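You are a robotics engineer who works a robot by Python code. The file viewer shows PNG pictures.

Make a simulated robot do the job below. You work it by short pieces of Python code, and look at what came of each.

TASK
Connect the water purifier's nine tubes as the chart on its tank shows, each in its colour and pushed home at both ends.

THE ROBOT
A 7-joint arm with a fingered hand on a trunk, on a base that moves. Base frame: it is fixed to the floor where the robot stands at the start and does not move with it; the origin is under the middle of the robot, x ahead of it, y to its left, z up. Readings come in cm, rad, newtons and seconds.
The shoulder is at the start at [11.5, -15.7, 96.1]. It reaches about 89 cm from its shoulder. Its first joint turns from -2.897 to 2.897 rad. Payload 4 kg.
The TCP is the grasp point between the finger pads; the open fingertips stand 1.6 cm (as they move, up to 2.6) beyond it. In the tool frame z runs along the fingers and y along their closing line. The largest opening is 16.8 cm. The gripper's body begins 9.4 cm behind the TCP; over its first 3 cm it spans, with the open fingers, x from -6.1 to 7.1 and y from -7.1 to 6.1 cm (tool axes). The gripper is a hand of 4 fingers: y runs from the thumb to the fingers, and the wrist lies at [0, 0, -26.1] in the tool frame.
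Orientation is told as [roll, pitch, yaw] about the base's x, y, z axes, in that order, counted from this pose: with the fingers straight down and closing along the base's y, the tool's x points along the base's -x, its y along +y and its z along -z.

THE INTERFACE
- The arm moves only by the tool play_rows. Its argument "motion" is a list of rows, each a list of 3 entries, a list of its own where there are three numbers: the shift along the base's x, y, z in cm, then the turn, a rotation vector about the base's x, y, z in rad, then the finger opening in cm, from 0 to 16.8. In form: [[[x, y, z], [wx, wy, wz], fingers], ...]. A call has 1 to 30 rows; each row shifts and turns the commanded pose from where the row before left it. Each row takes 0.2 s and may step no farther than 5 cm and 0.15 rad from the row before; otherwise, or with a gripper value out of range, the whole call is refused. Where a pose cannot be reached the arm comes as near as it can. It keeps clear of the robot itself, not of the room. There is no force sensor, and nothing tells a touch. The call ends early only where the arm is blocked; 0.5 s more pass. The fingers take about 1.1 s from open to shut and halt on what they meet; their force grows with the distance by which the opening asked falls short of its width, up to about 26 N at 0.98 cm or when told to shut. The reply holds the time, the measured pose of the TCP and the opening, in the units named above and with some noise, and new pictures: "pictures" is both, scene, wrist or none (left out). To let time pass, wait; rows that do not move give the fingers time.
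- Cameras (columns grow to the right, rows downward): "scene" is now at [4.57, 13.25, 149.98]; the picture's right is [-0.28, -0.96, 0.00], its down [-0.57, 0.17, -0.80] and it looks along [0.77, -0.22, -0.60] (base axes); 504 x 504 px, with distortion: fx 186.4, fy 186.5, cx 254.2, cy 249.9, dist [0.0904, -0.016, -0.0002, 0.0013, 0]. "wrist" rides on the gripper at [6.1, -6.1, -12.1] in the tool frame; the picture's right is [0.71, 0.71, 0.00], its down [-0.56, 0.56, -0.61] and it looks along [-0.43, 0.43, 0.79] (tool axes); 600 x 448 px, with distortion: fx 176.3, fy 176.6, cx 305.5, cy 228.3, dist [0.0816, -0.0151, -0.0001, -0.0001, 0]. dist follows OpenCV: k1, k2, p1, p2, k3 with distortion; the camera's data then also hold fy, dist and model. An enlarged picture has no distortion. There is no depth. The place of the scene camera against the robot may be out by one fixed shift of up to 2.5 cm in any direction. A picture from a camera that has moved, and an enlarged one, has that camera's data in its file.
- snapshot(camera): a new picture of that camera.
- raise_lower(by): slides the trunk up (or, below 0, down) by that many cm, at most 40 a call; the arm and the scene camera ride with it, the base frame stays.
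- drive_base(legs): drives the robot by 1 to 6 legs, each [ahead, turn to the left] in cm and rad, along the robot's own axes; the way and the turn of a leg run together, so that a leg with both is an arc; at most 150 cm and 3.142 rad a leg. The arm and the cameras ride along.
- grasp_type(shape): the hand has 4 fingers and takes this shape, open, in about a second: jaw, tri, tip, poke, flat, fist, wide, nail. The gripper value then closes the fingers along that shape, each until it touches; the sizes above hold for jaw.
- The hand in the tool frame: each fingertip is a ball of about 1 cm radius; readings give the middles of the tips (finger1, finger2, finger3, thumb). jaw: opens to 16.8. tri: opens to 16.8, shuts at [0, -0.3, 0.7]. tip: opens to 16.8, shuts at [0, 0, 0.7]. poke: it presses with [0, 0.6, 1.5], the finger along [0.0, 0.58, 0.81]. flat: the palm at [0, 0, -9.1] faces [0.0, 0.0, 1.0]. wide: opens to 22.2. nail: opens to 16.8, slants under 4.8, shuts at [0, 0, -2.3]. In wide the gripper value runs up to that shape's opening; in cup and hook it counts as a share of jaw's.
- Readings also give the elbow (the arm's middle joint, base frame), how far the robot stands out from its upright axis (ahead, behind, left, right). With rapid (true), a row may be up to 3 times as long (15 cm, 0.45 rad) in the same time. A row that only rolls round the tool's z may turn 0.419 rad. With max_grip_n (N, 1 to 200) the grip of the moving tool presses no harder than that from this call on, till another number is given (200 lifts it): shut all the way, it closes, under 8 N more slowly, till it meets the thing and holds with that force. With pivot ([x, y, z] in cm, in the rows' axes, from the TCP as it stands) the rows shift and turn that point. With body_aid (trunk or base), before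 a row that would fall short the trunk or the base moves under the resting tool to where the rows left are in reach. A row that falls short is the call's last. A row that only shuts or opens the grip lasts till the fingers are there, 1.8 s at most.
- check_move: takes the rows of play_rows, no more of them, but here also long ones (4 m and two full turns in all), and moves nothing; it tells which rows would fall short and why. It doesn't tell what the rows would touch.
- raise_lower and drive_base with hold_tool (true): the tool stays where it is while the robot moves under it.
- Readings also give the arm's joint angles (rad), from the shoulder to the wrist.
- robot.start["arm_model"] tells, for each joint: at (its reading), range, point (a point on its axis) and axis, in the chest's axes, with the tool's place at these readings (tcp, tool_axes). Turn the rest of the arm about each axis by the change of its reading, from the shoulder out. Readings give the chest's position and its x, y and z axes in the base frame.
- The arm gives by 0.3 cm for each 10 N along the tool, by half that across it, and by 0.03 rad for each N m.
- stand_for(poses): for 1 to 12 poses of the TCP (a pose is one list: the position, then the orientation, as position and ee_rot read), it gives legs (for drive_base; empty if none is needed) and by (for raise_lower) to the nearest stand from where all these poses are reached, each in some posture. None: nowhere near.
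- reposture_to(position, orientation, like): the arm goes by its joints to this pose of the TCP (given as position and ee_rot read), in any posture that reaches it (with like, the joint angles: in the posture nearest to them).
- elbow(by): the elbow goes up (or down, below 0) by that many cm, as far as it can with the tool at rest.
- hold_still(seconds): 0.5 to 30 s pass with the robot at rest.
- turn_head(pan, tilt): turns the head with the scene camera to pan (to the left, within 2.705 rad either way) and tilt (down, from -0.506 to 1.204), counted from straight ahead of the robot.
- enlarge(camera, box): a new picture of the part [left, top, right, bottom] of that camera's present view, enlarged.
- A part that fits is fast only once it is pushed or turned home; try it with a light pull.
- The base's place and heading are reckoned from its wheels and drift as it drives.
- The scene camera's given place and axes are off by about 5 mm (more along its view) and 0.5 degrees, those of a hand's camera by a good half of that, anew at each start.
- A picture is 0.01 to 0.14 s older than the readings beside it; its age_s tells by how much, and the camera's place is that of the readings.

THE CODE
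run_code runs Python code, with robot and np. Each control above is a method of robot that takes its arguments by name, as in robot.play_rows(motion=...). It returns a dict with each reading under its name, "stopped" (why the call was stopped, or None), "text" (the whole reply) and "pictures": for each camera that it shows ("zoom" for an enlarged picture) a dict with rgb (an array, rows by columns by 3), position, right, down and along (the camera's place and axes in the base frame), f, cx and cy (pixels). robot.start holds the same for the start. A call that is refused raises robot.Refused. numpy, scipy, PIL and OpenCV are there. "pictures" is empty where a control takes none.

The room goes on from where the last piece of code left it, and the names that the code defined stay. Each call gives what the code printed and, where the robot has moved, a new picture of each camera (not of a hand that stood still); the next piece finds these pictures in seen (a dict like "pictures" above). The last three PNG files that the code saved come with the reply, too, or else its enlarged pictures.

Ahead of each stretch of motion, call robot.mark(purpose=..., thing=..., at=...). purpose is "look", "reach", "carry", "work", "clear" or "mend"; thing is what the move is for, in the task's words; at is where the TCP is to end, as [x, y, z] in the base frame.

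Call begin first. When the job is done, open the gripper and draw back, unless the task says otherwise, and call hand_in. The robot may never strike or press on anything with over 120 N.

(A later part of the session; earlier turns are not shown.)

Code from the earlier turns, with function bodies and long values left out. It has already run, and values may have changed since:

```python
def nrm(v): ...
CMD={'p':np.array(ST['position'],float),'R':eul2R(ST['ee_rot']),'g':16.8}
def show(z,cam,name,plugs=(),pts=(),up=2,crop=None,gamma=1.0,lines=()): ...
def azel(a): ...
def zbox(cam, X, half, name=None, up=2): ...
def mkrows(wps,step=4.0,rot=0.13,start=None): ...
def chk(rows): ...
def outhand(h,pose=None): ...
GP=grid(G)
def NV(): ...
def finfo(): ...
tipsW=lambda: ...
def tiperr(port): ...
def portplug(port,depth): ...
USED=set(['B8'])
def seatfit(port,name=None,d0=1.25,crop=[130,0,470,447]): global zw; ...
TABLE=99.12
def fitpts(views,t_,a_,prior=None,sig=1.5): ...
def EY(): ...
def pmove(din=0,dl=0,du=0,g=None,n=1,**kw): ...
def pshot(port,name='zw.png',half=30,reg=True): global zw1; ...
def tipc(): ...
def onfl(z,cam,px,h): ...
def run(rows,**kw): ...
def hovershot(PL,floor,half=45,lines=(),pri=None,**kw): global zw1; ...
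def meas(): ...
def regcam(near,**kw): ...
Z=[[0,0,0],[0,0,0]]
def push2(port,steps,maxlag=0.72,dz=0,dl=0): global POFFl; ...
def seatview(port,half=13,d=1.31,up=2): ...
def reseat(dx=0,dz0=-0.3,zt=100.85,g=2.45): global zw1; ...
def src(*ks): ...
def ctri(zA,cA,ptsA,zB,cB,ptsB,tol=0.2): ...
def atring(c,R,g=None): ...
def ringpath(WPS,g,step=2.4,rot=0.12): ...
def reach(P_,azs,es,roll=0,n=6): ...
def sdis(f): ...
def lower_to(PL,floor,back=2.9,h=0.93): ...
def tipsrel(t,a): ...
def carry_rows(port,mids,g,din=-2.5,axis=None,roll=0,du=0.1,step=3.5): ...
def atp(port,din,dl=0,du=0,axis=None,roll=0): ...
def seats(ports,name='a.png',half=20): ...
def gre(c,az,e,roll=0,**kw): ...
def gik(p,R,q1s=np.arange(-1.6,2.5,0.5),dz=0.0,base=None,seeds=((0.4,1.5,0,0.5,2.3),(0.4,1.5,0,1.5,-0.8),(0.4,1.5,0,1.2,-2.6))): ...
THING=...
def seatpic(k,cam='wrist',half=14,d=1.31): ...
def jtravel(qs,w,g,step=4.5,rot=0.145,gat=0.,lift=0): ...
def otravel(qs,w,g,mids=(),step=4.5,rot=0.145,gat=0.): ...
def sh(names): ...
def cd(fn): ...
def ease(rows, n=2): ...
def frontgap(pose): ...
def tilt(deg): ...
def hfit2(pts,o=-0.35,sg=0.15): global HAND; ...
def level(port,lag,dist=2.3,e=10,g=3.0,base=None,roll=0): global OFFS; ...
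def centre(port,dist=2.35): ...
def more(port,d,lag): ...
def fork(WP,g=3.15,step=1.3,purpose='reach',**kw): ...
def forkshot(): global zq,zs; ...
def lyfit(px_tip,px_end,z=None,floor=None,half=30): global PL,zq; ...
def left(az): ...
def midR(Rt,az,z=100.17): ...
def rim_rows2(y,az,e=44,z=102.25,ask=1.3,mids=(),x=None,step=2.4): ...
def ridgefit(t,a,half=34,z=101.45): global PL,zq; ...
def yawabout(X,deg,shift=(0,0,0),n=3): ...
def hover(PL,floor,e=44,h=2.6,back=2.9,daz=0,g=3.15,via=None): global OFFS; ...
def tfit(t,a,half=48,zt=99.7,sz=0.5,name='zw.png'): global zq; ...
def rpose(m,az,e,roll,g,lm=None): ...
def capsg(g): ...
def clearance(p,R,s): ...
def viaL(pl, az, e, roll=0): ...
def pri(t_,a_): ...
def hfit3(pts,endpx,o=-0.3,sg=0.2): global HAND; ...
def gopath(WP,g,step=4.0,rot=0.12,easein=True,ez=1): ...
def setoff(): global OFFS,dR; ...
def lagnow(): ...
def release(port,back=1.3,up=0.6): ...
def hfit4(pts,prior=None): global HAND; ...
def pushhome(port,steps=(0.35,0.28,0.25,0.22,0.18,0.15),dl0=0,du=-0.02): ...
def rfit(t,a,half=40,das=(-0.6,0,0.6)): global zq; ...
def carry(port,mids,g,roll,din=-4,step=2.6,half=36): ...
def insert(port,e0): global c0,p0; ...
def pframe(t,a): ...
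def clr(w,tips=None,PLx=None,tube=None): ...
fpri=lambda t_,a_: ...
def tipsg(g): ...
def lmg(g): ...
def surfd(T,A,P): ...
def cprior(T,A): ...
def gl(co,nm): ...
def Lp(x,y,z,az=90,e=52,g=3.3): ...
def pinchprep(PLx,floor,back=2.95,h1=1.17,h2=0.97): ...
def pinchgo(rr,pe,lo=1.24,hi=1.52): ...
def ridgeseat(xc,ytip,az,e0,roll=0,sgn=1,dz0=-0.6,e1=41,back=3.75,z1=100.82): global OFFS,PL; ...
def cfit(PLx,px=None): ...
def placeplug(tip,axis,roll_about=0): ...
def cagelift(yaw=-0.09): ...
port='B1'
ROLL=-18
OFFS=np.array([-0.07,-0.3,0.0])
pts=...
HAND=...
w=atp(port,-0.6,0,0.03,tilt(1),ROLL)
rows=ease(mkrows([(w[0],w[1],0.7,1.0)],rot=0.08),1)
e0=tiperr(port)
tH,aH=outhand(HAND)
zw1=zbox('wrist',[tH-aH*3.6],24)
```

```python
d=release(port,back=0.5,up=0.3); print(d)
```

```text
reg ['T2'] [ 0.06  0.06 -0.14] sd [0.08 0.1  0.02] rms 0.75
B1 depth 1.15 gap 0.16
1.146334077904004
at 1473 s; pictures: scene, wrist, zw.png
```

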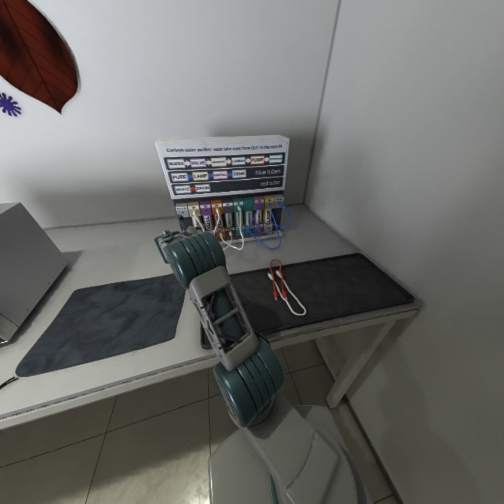

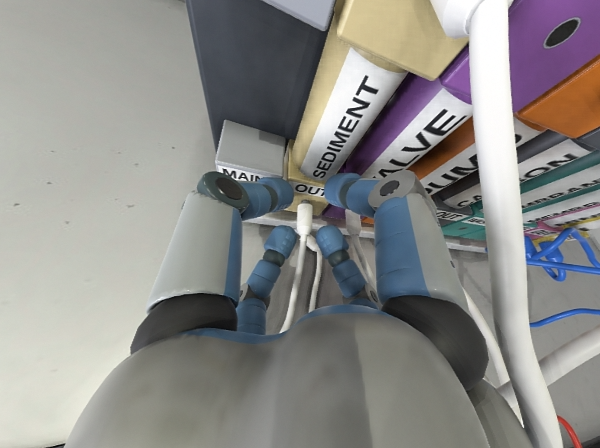

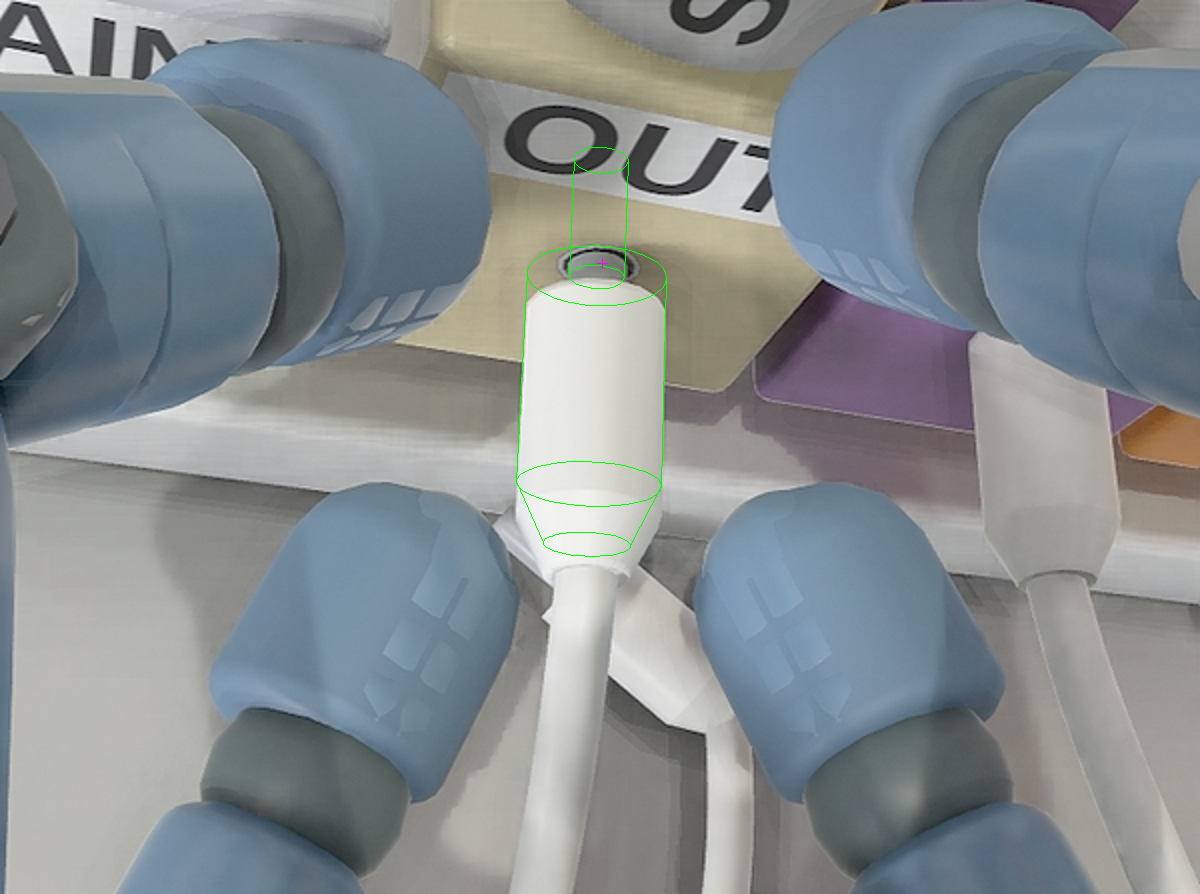

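```python
USED.discard('B1'); USED.add('B1')
d=level(port,0.0,dist=2.5,e=21,g=3.0,roll=-15); finfo()
```

```text
t 1476.2 stop None cmd [ 96.81  16.94 106.28] read-cmd [-0.14 -0.5  -0.04] g 2.83 q [-0.53  0.16  0.55  1.76  0.51 -0.29  2.44]
   err [-0.04 -0.41 -0.02] [ 0.01 -0.   -0.01]
reg: no holes
ring [-2.66 -0.17 -0.16]
B1 depth 0.69 gap 0.62
g 2.83 tips(u,w,z): cam side [ 1.68 -1.68  0.73] [1.71 1.78 0.7 ] far side [-1.69 -1.75  0.74] [-1.73  1.85  0.67] z world [107.95 104.92 103.99 107.1 ]
at 1476 s; pictures: scene, wrist, zw.png
```

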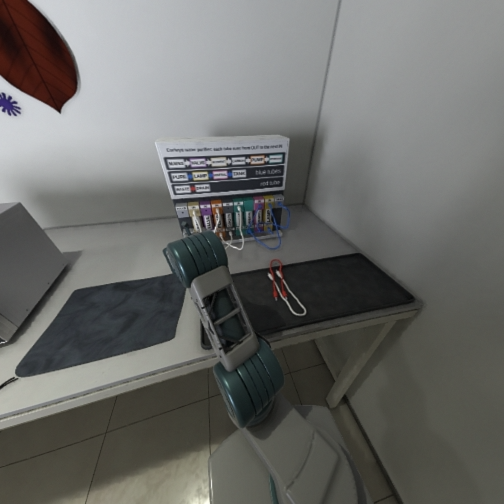

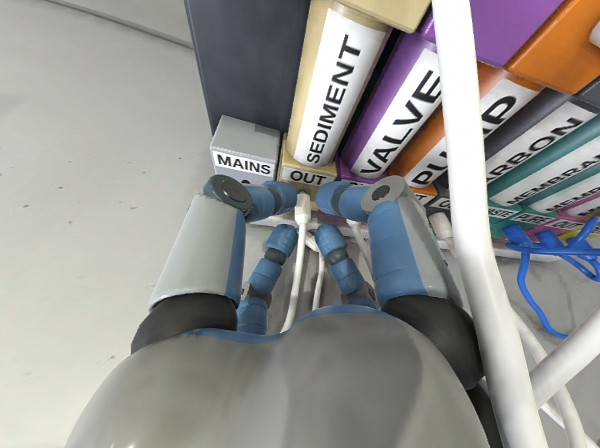

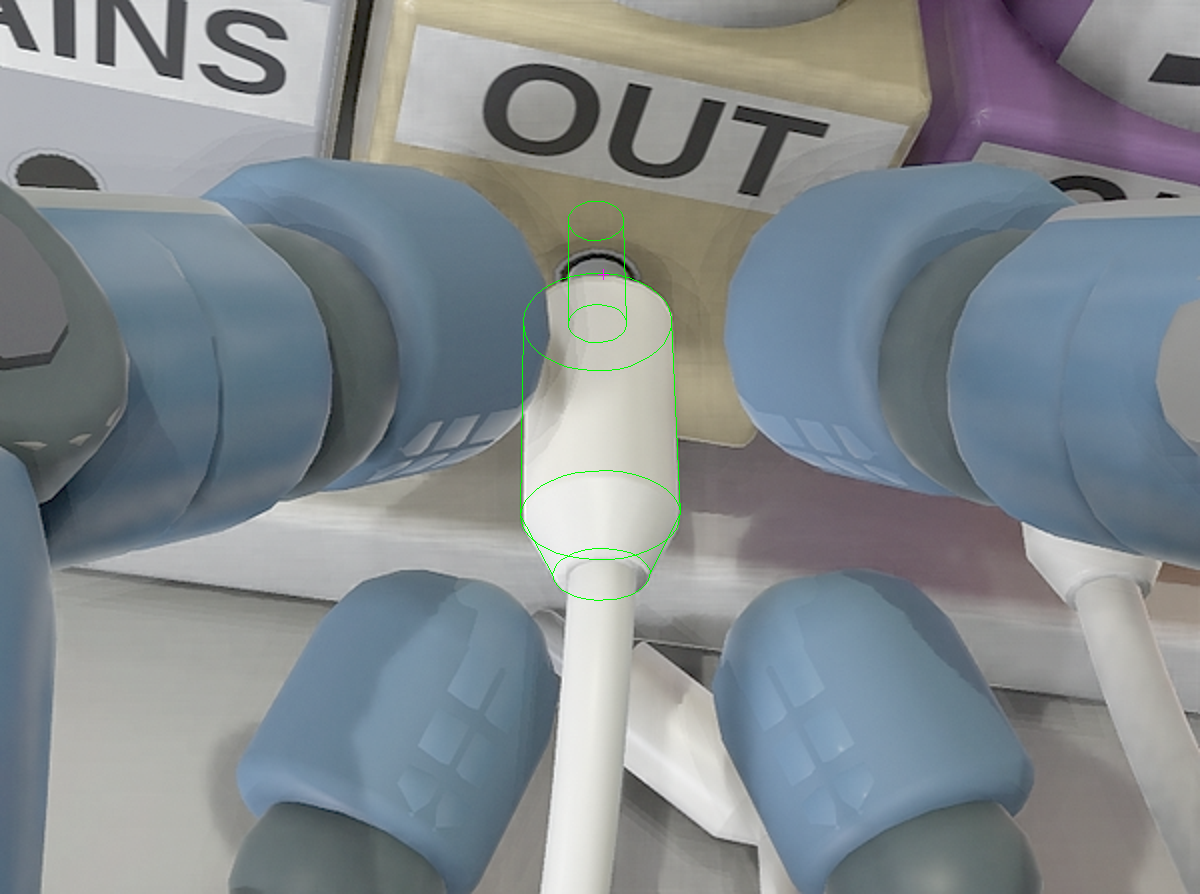

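```python
pmove(0.05,0.22,0.12,n=1,quiet=True); print(tipc()-GP[port])
lag=push2(port,(0.45,0.28,0.22,0.2,0.18,0.15,0.15),maxlag=0.8); finfo()
zw1=zbox('wrist',[GP[port]-NV()*1.5],28); show(zw1,'w','zw.png',[portplug(port,1.31)],gamma=0.9,pts=[GP[port]])
```

```text
[-2.56  0.14  0.01]
ring [-2.66  0.1  -0.1 ] g 0.59
cmd 0.45 adv -0.02 lag 0.47 ring [-2.65  0.11 -0.11] g 0.62
cmd 0.73 adv 0.01 lag 0.72 ring [-2.63  0.13 -0.13] g 0.63
cmd 0.95 adv 0.08 lag 0.87 ring [-2.56  0.11 -0.15] g 0.67
g 0.67 tips(u,w,z): cam side [ 0.76 -0.73  0.59] [0.71 0.78 0.66] far side [-0.99 -1.02  0.75] [-1.1   1.14  0.74] z world [107.05 105.5  104.85 106.6 ]
at 1480 s; pictures: scene, wrist, zw.png
```

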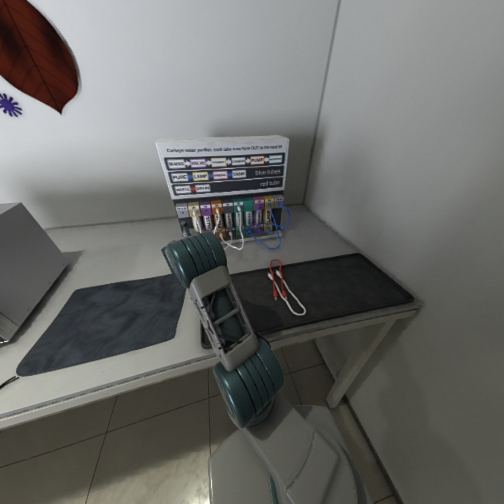

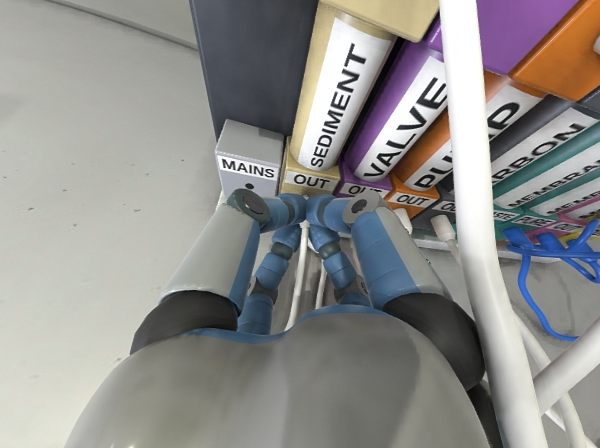

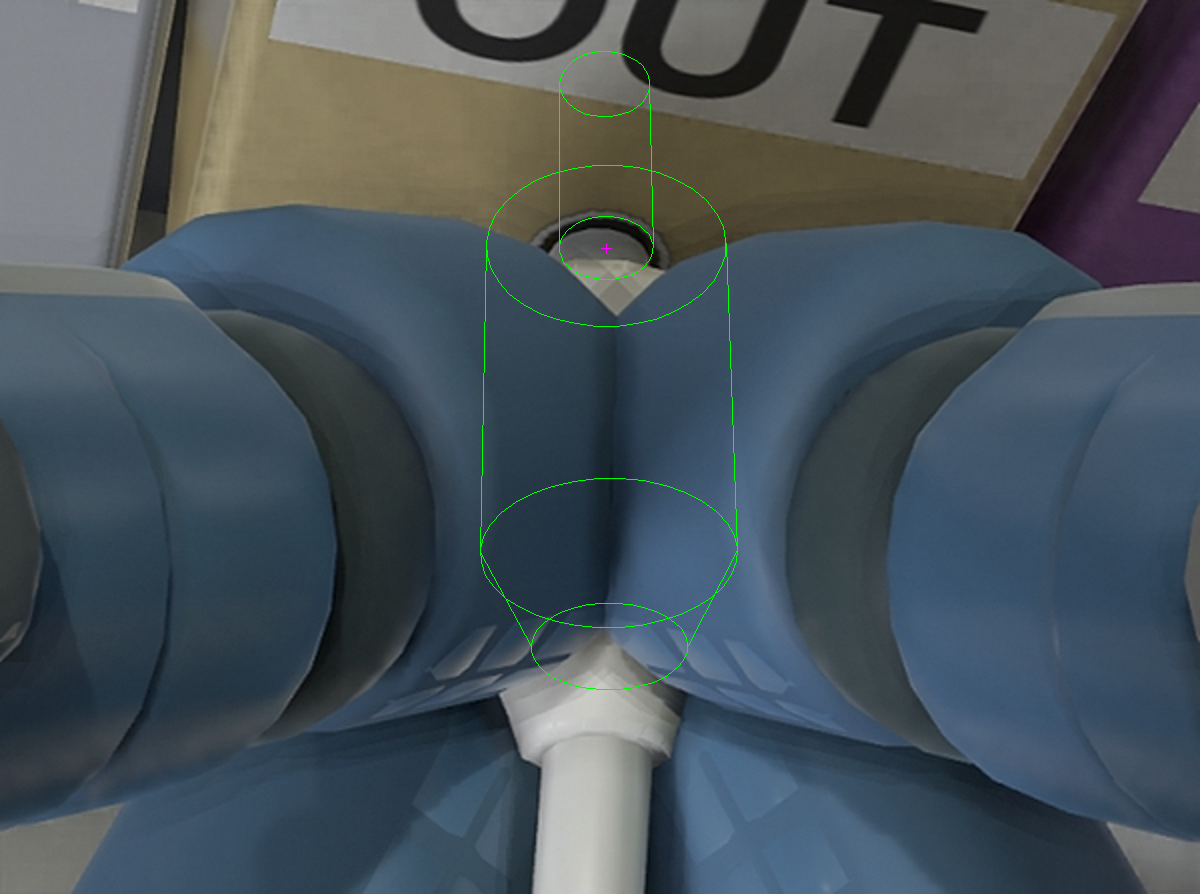

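```python
regcam(port)
zw1=zbox('wrist',[GP[port]-NV()*2.0],24); show(zw1,'w','zw.png',gamma=1.2,pts=[GP[port]])
print(meas()[0]-CMD['p'],OFFS)
```

```text
reg: no holes
[-0.87 -0.28 -0.01] [ 0.18 -0.11  0.1 ]
at 1480 s; pictures: zw.png
```

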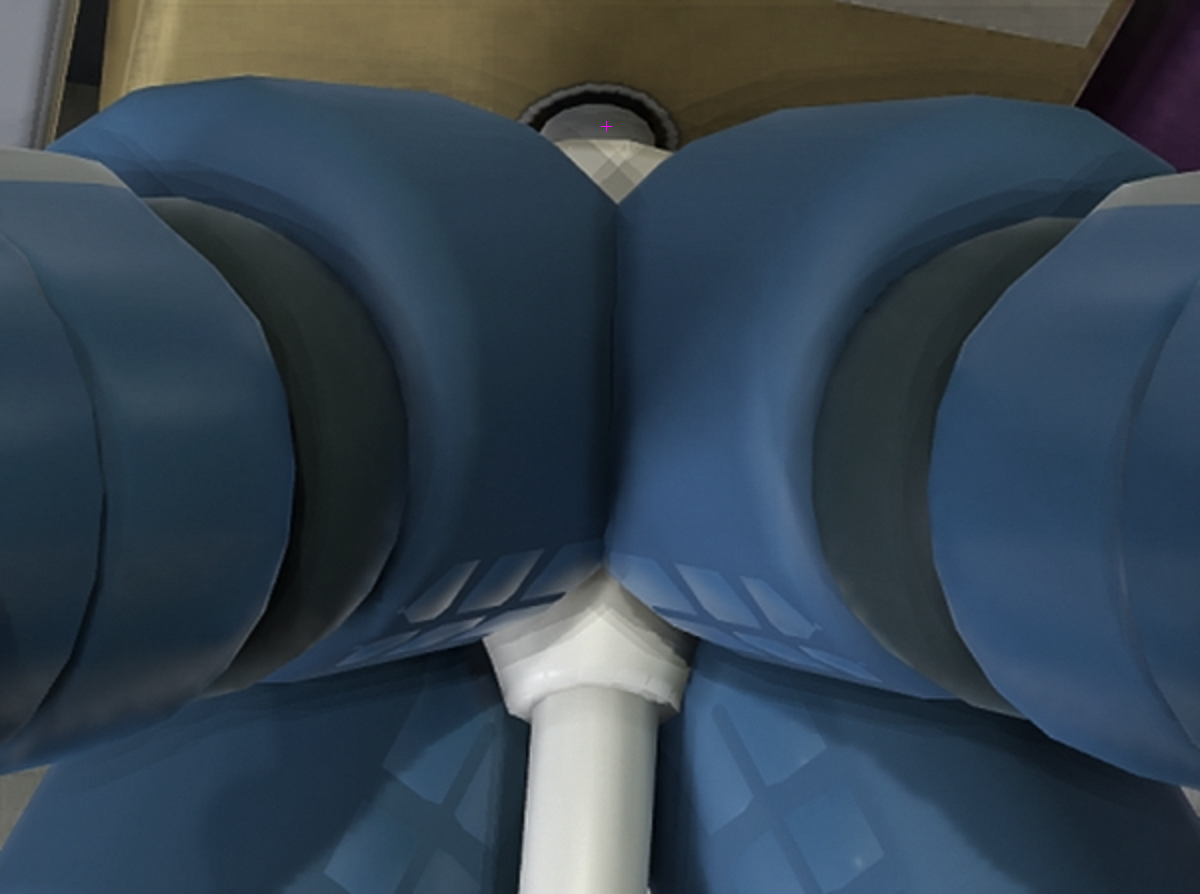

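```python
pts2=[('front',(612,139)),('front',(560,143)),('front',(668,151)),('cone',(486,645)),('cone',(503,695)),('cone',(694,645)),('cone',(684,695)),('end',(595,676)),('end',(540,686)),('end',(650,688))]
G0=GP[port]+EY()*0.03
def pr(T,A): return list(np.cross(T-G0,A)/0.02)
t1,a1=fitpts([(zw1,'w',pts2)],*portplug(port,0.7),prior=pr)
print('depth',(t1-GP[port])@NV(),'axis vs normal',np.degrees(azel(a1))-np.degrees(azel(NV()))); tipsrel(t1,a1); print(surfd(t1,a1,tipsW()))
show(zw1,'w','zw.png',[(t1,a1)],gamma=0.9,pts=[GP[port]])
```

```text
fit [101.09  16.67 106.1 ] [-0.1  8.9] res [  4.4   6.2   4.5 -10.2  -5.4  12.2   3.1  -1.3   1.1   1.   -0.1 -10.2   0.5] sd [0.02 0.02 0.02] [0.37 0.46]
depth 0.9959791149765204 axis vs normal [2.05 8.87]
tips back,left,up [[3.16, -0.44, 1.45], [3.9, -1.14, -0.0], [3.96, 0.92, -0.65], [3.11, 1.0, 0.99]] dist [1.52 1.14 1.13 1.41]
[0.82 0.56 0.58 0.71]
at 1480 s; pictures: zw.png
```

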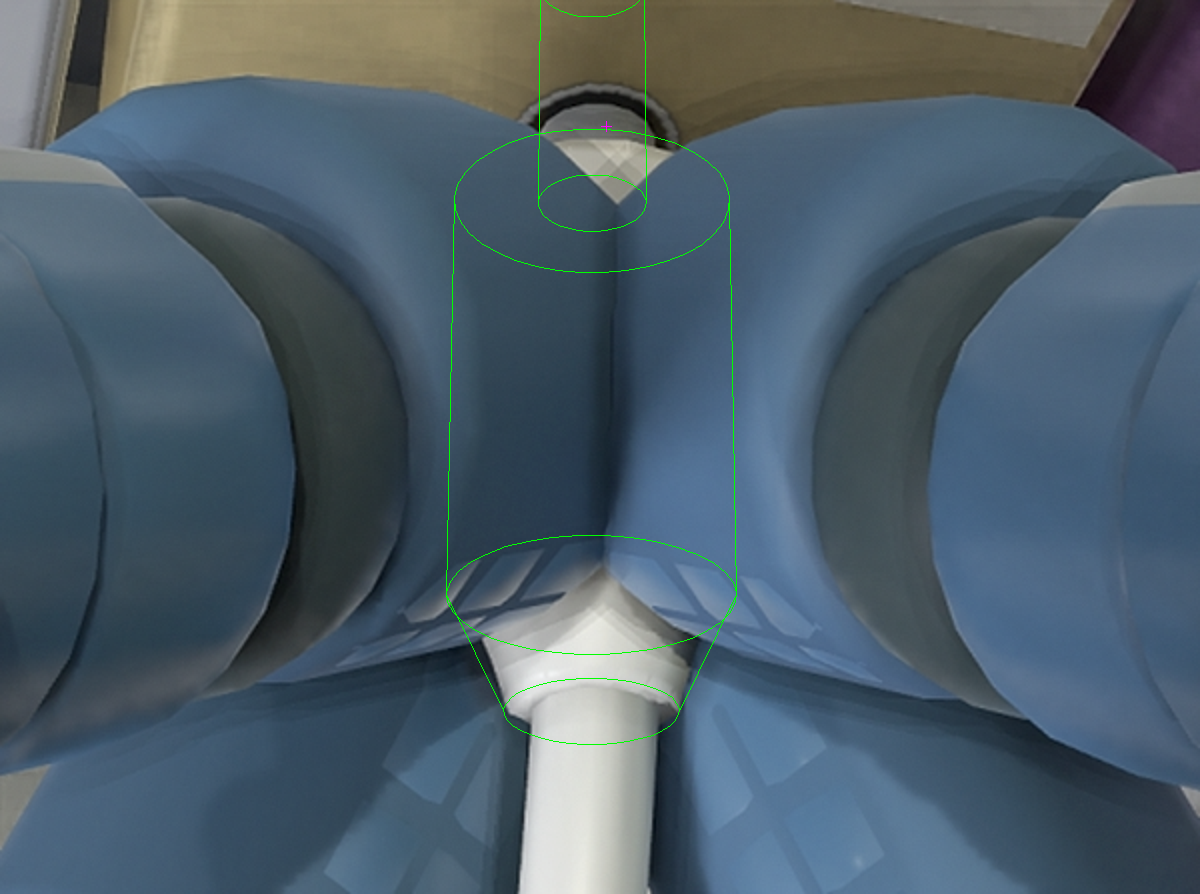

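```python
for du_,dd in ((0.16,0.0),(0.14,0.0),(0.08,0.12)):
    pmove(dd,-0.02,du_,n=1,quiet=True); r_=tipc()-GP[port]; print(r_,meas()[0]-CMD['p'])
    if r_[0]>-2.2: break
finfo(); zw1=zbox('wrist',[GP[port]-NV()*1.5],28); show(zw1,'w','zw.png',[portplug(port,1.31)],gamma=0.9,pts=[GP[port]])
```

```text
[-2.53  0.11 -0.13] [-0.84 -0.26 -0.14]
[-2.39  0.09 -0.12] [-0.7  -0.26 -0.27]
[-2.14  0.25 -0.08] [-0.57 -0.07 -0.3 ]
g 0.6 tips(u,w,z): cam side [ 0.76 -0.73  0.59] [0.71 0.78 0.66] far side [-0.99 -1.02  0.75] [-1.1   1.14  0.74] z world [107.13 105.58 104.93 106.68]
at 1482 s; pictures: scene, wrist, zw.png
```

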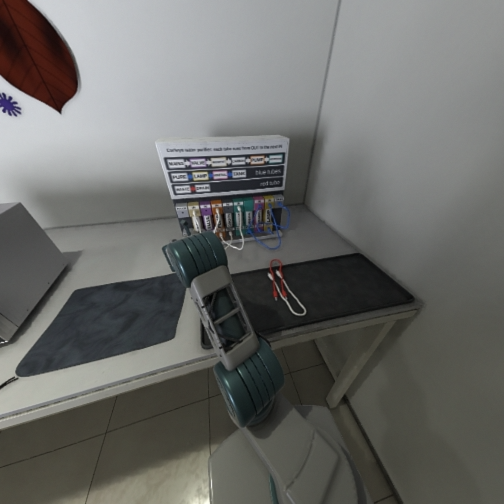

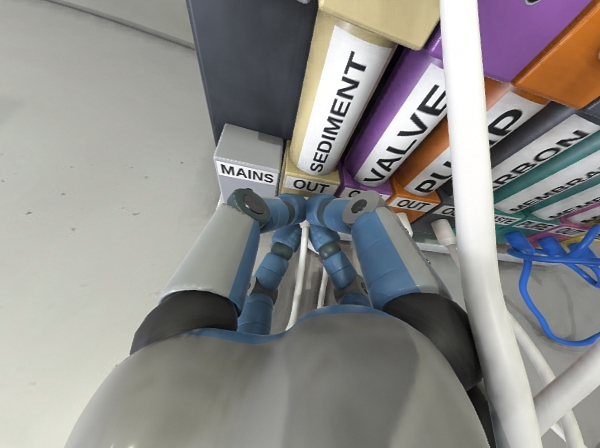

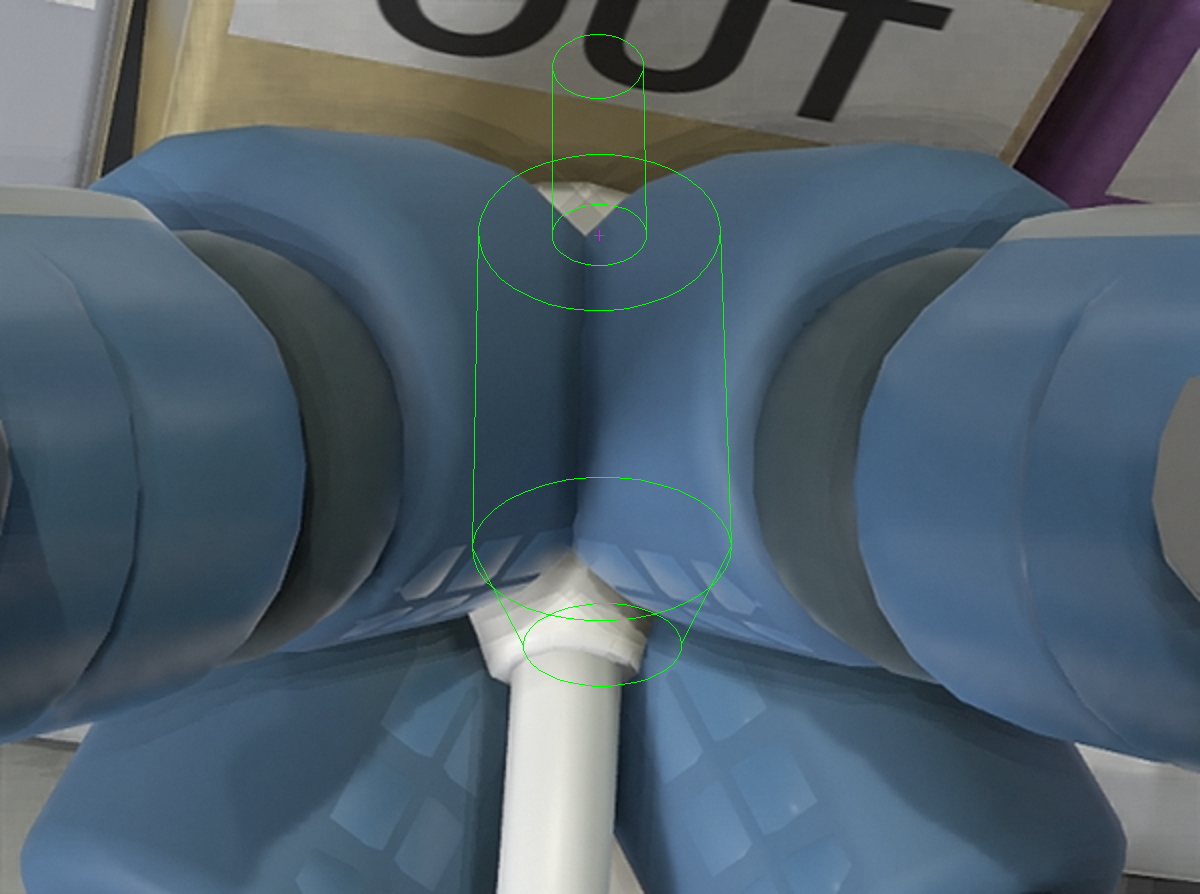

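```python
for dd in (0.2,0.15):
    pmove(dd,-0.04,0,n=1,quiet=True); print(tipc()-GP[port],meas()[0]-CMD['p'])
lag=-(meas()[0]-CMD['p'])[0]
robot.mark(purpose='clear',thing=THING,at=(CMD['p']-NV()*(lag+1)).tolist())
pmove(-lag+0.1,0.05,-0.25,n=1,quiet=True); run([Z+[3.2]],quiet=True); pmove(-1.2,0,0.5,n=2,quiet=True)
regcam(port); d=seatfit(port,'zw.png',d0=1.3,crop=None)
```

```text
[-2.02  0.05 -0.07] [-0.65 -0.23 -0.3 ]
[-2.02  0.05 -0.07] [-0.79 -0.18 -0.3 ]
reg: no holes
B1 depth 1.28 gap 0.03
at 1485 s; pictures: scene, wrist, zw.png
```

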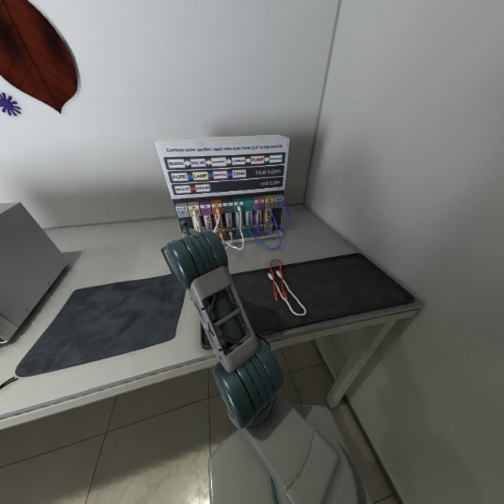

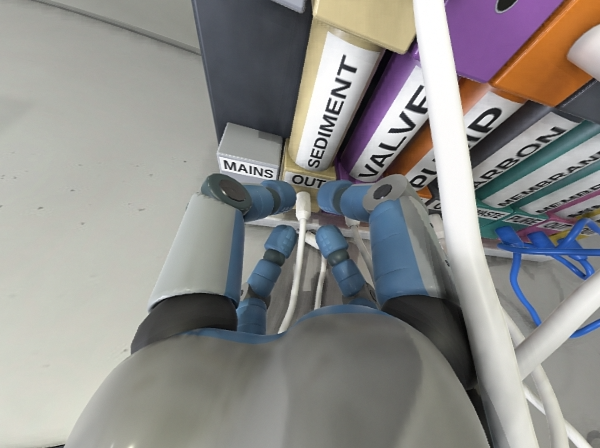

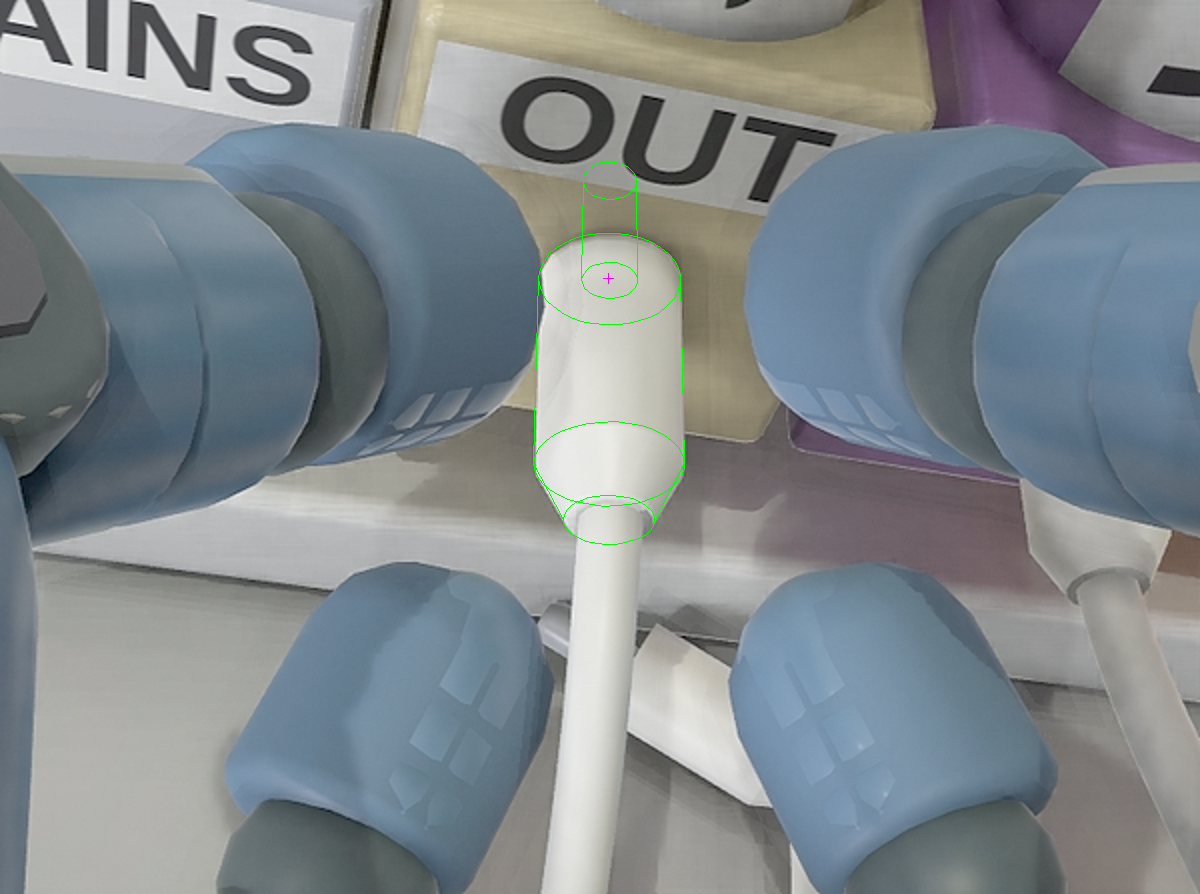

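```python
R_=CMD['R'].copy()
rows,ok=gopath([(CMD['p']+[-1.2,0.3,1.2],R_),(CMD['p']+[-2.6,1.2,3.6],R_),((89.5,24,112.5),-12,36),((85,28,115),-8,45)],3.2,step=2.8)
print(ok,len(rows))
if ok:
    robot.mark(purpose='clear',thing=THING,at=[85,28,115])
    run(rows,max_grip_n=8)
    zs=zbox('scene',[np.array([90,14,103.])],45); show(zs,'s','zs.png',gamma=0.8)
    zw1=zbox('wrist',[np.array([90,15,102.])],130); show(zw1,'w','zw.png',gamma=0.8)
```

```text
11 rows: every row is in reach
True 11
t 1487.6 stop None cmd [ 85.  28. 115.] read-cmd [-0.12 -0.23  0.12] g 3.13 q [-0.72  0.1   0.33  1.41  0.67  0.66  2.5 ]
   err [ 0.01 -0.19 -0.  ] [ 0. -0. -0.]
at 1488 s; pictures: scene, wrist, zs.png, zw.png
```

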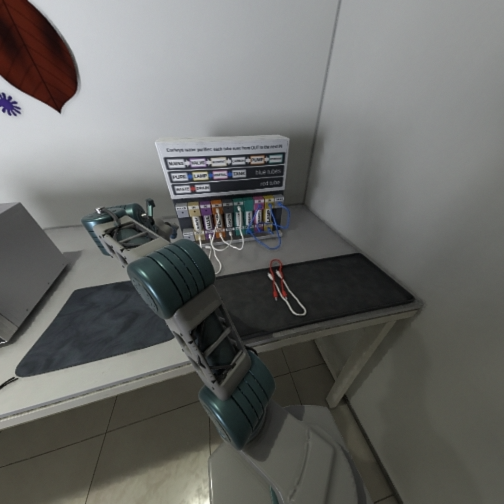

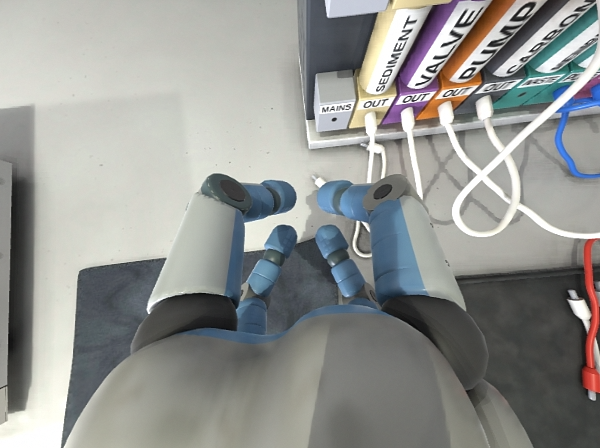

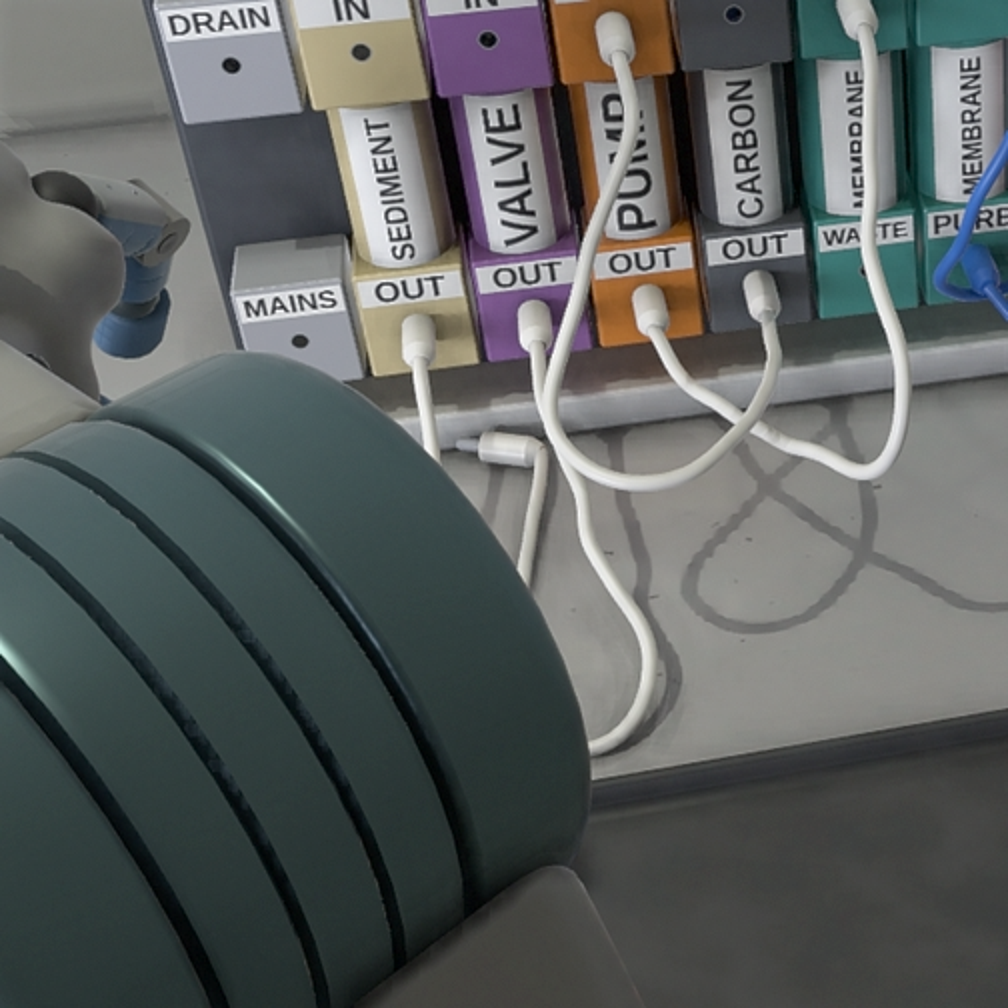

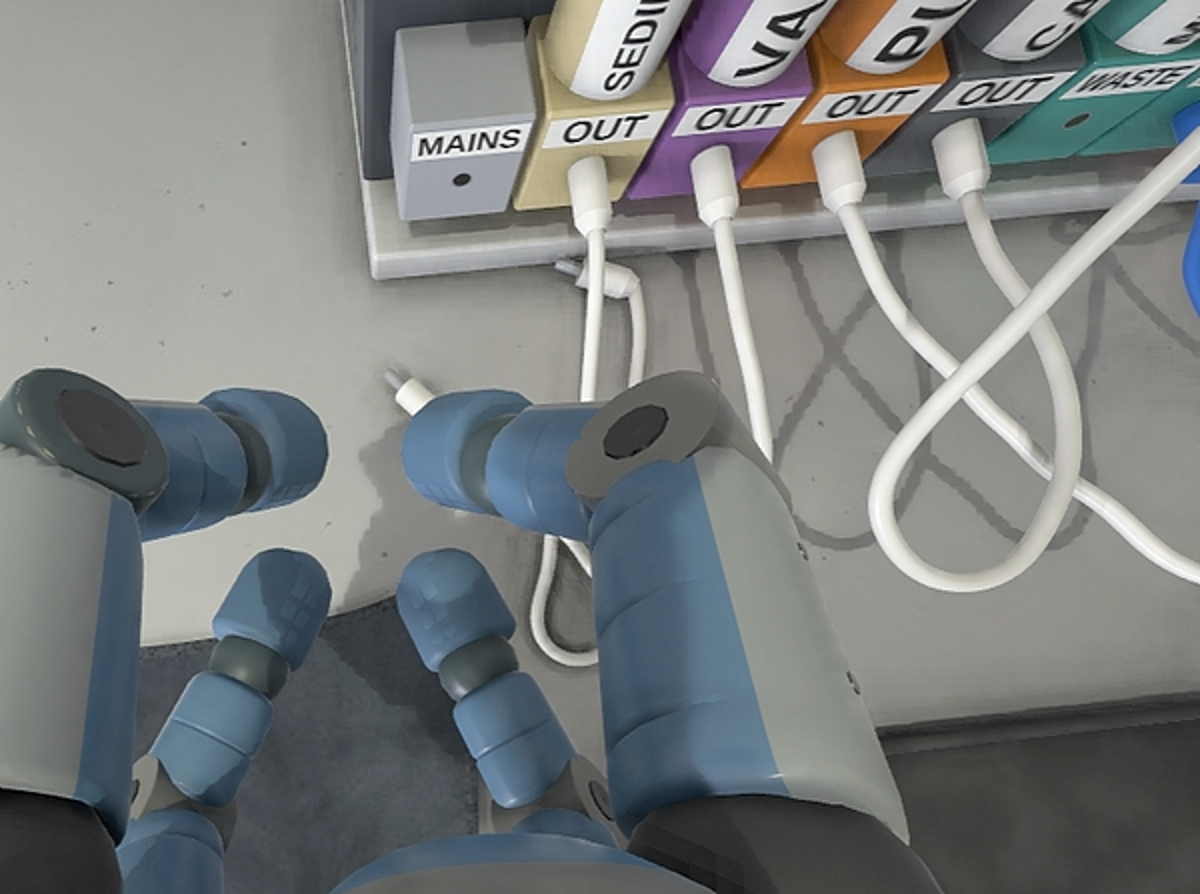

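```python
USED.discard('T1')
zq=zbox('wrist',[np.array([94,24.5,99.8])],30); show(zq,'w','z2.png',gamma=0.8)
X=onfl(zw1,'w',[(388,371),(425,405)],99.82); print(X,np.degrees(azel(X[0]-X[1])))
print(onfl(zw1,'w',[(560,263),(637,290),(640,370),(545,560,99.5),(570,660,99.45),(575,550,100.0)],99.8))
PL=(X[0],nrm(X[0]-X[1]))
OFFS=np.array([-0.08,-0.27,0.0]); g=2.95; azp=np.degrees(azel(PL[1])[0])
m=PL[0]-PL[1]*3.0; m[2]=102.3
w=rpose(m,azp,50,0,g,lmg(g))
rows,ok=gopath([((88,26,109.5),0.6*azp,48),(w[0],w[1])],g,step=2.8); print(ok,len(rows))
if ok:
    robot.mark(purpose='mend',thing=THING,at=w[0].tolist())
    run(rows,max_grip_n=8); finfo(); PL=hovershot(PL,TABLE,half=55)
```

```text
[[95.61 25.08 99.82]
 [93.65 23.55 99.82]] [37.96  0.  ]
[[100.02  15.76  99.8 ]
 [ 98.08  12.22  99.8 ]
 [ 93.96  12.88  99.8 ]
 [ 85.4   19.02  99.5 ]
 [ 80.62  18.67  99.45]
 [ 85.63  17.7  100.  ]]
11 rows: every row is in reach
True 11
t 1490.2 stop None cmd [ 94.03  24.07 103.94] read-cmd [-0.01 -0.15 -0.01] g 2.94 q [-0.27  0.14  0.61  1.31 -0.38  0.56  2.15]
   err [-0.2  -0.07 -0.23] [-0.01  0.   -0.01]
g 2.94 tips(u,w,z): cam side [ 1.73 -1.7   0.71] [1.69 1.69 0.73] far side [-1.75 -1.8   0.67] [-1.77  1.8   0.71] z world [104.27 102.09 102.02 104.22]
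fit tip [95.33 25.13 99.61] az,el [36.  -7.3] n [72] med 0.35 sd [0.01 0.01 0.06] [0.23 1.11] {}
score 62.1
back,left,up [ 3.07 -0.07  2.07]
at 1490 s; pictures: scene, wrist, z2.png, zw.png
```

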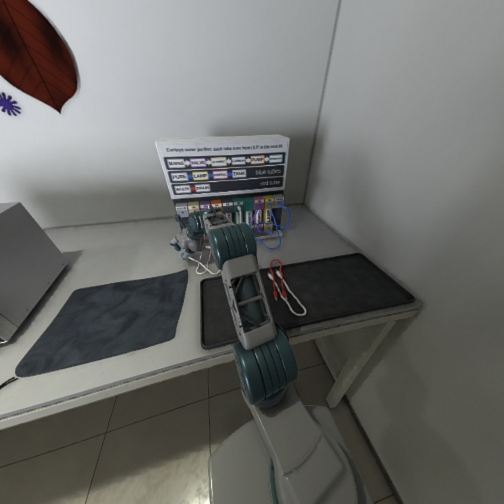

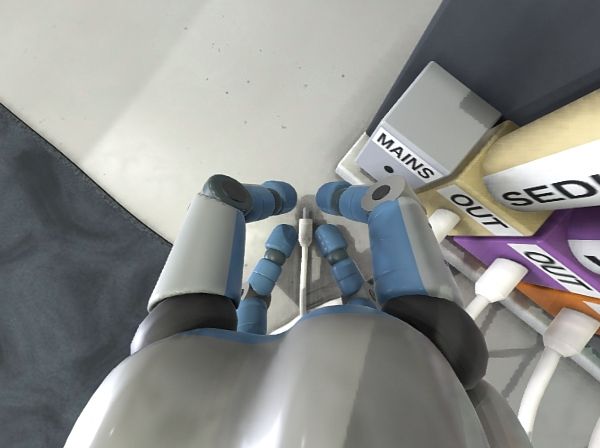

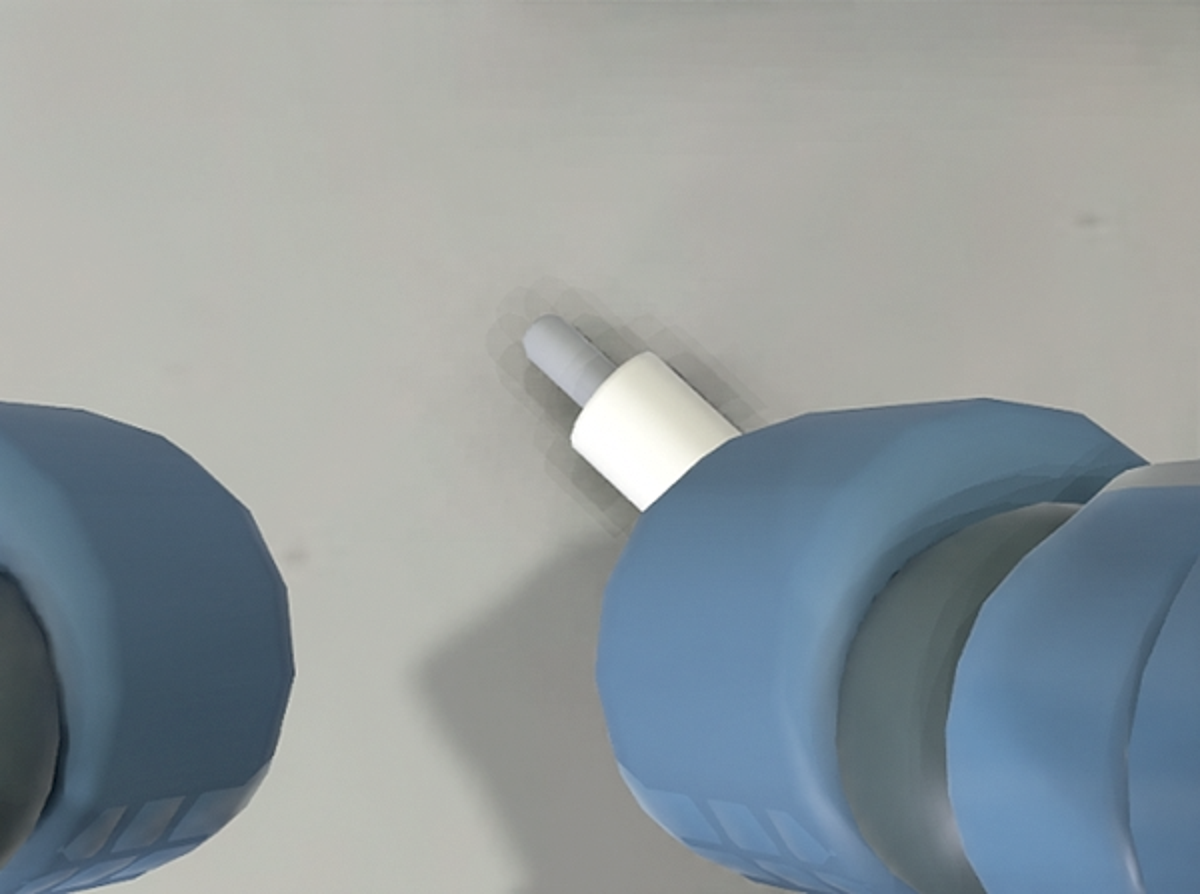

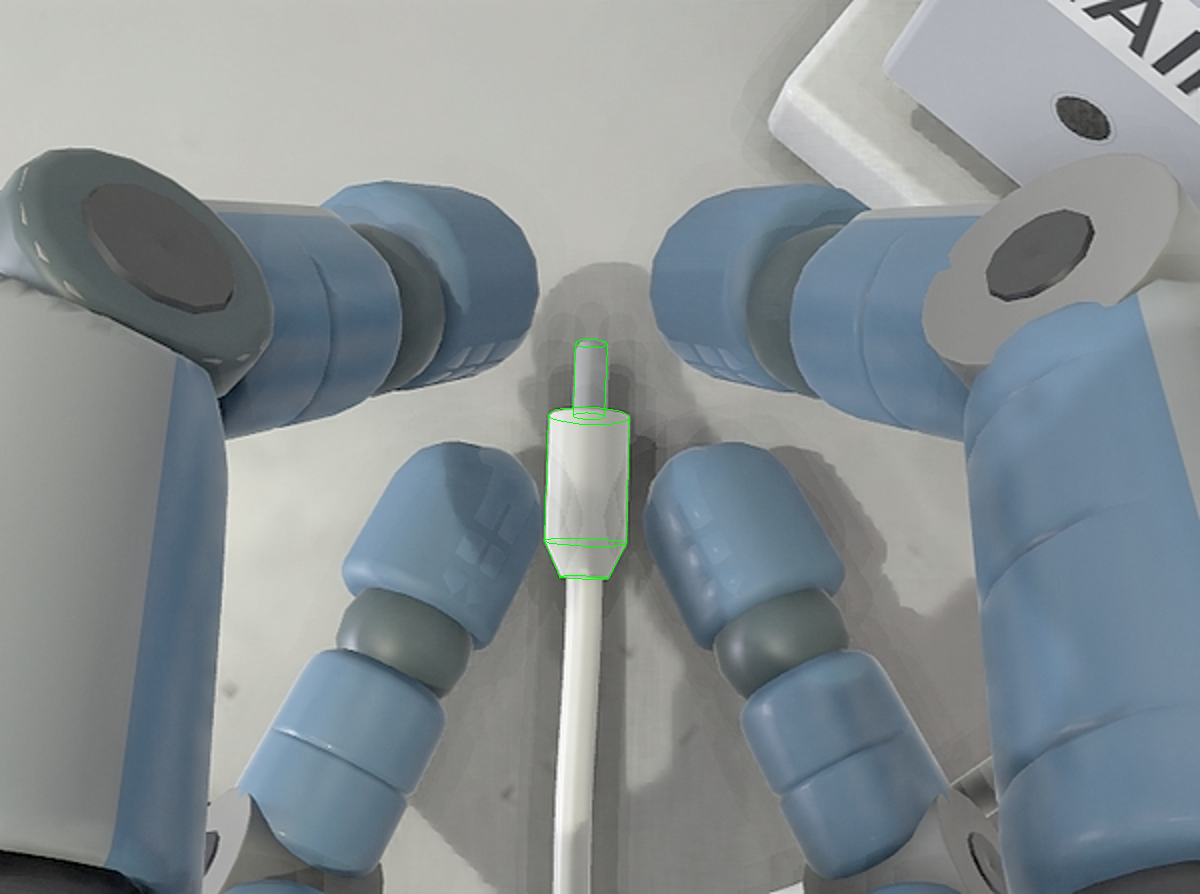

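```python
import inspect
print(CMD, OFFS, PL)
zw1=zbox('wrist',[PL[0]-PL[1]*2.5],45); show(zw1,'w','zw.png',[PL],gamma=0.6)
zs=zbox('scene',[[78,8,99.5],[101,30,99.5],[100,16,121]],6); show(zs,'s','zs.png',gamma=0.7)
```

```text
{'p': array([ 94.03,  24.07, 103.94]), 'R': array([[ 0.86,  0.01,  0.51],
       [-0.22, -0.89,  0.4 ],
       [ 0.45, -0.45, -0.77]]), 'g': 2.95} [-0.08 -0.27  0.  ] (array([95.33, 25.13, 99.61]), array([ 0.8 ,  0.58, -0.13]))
at 1490 s; pictures: zw.png, zs.png
```

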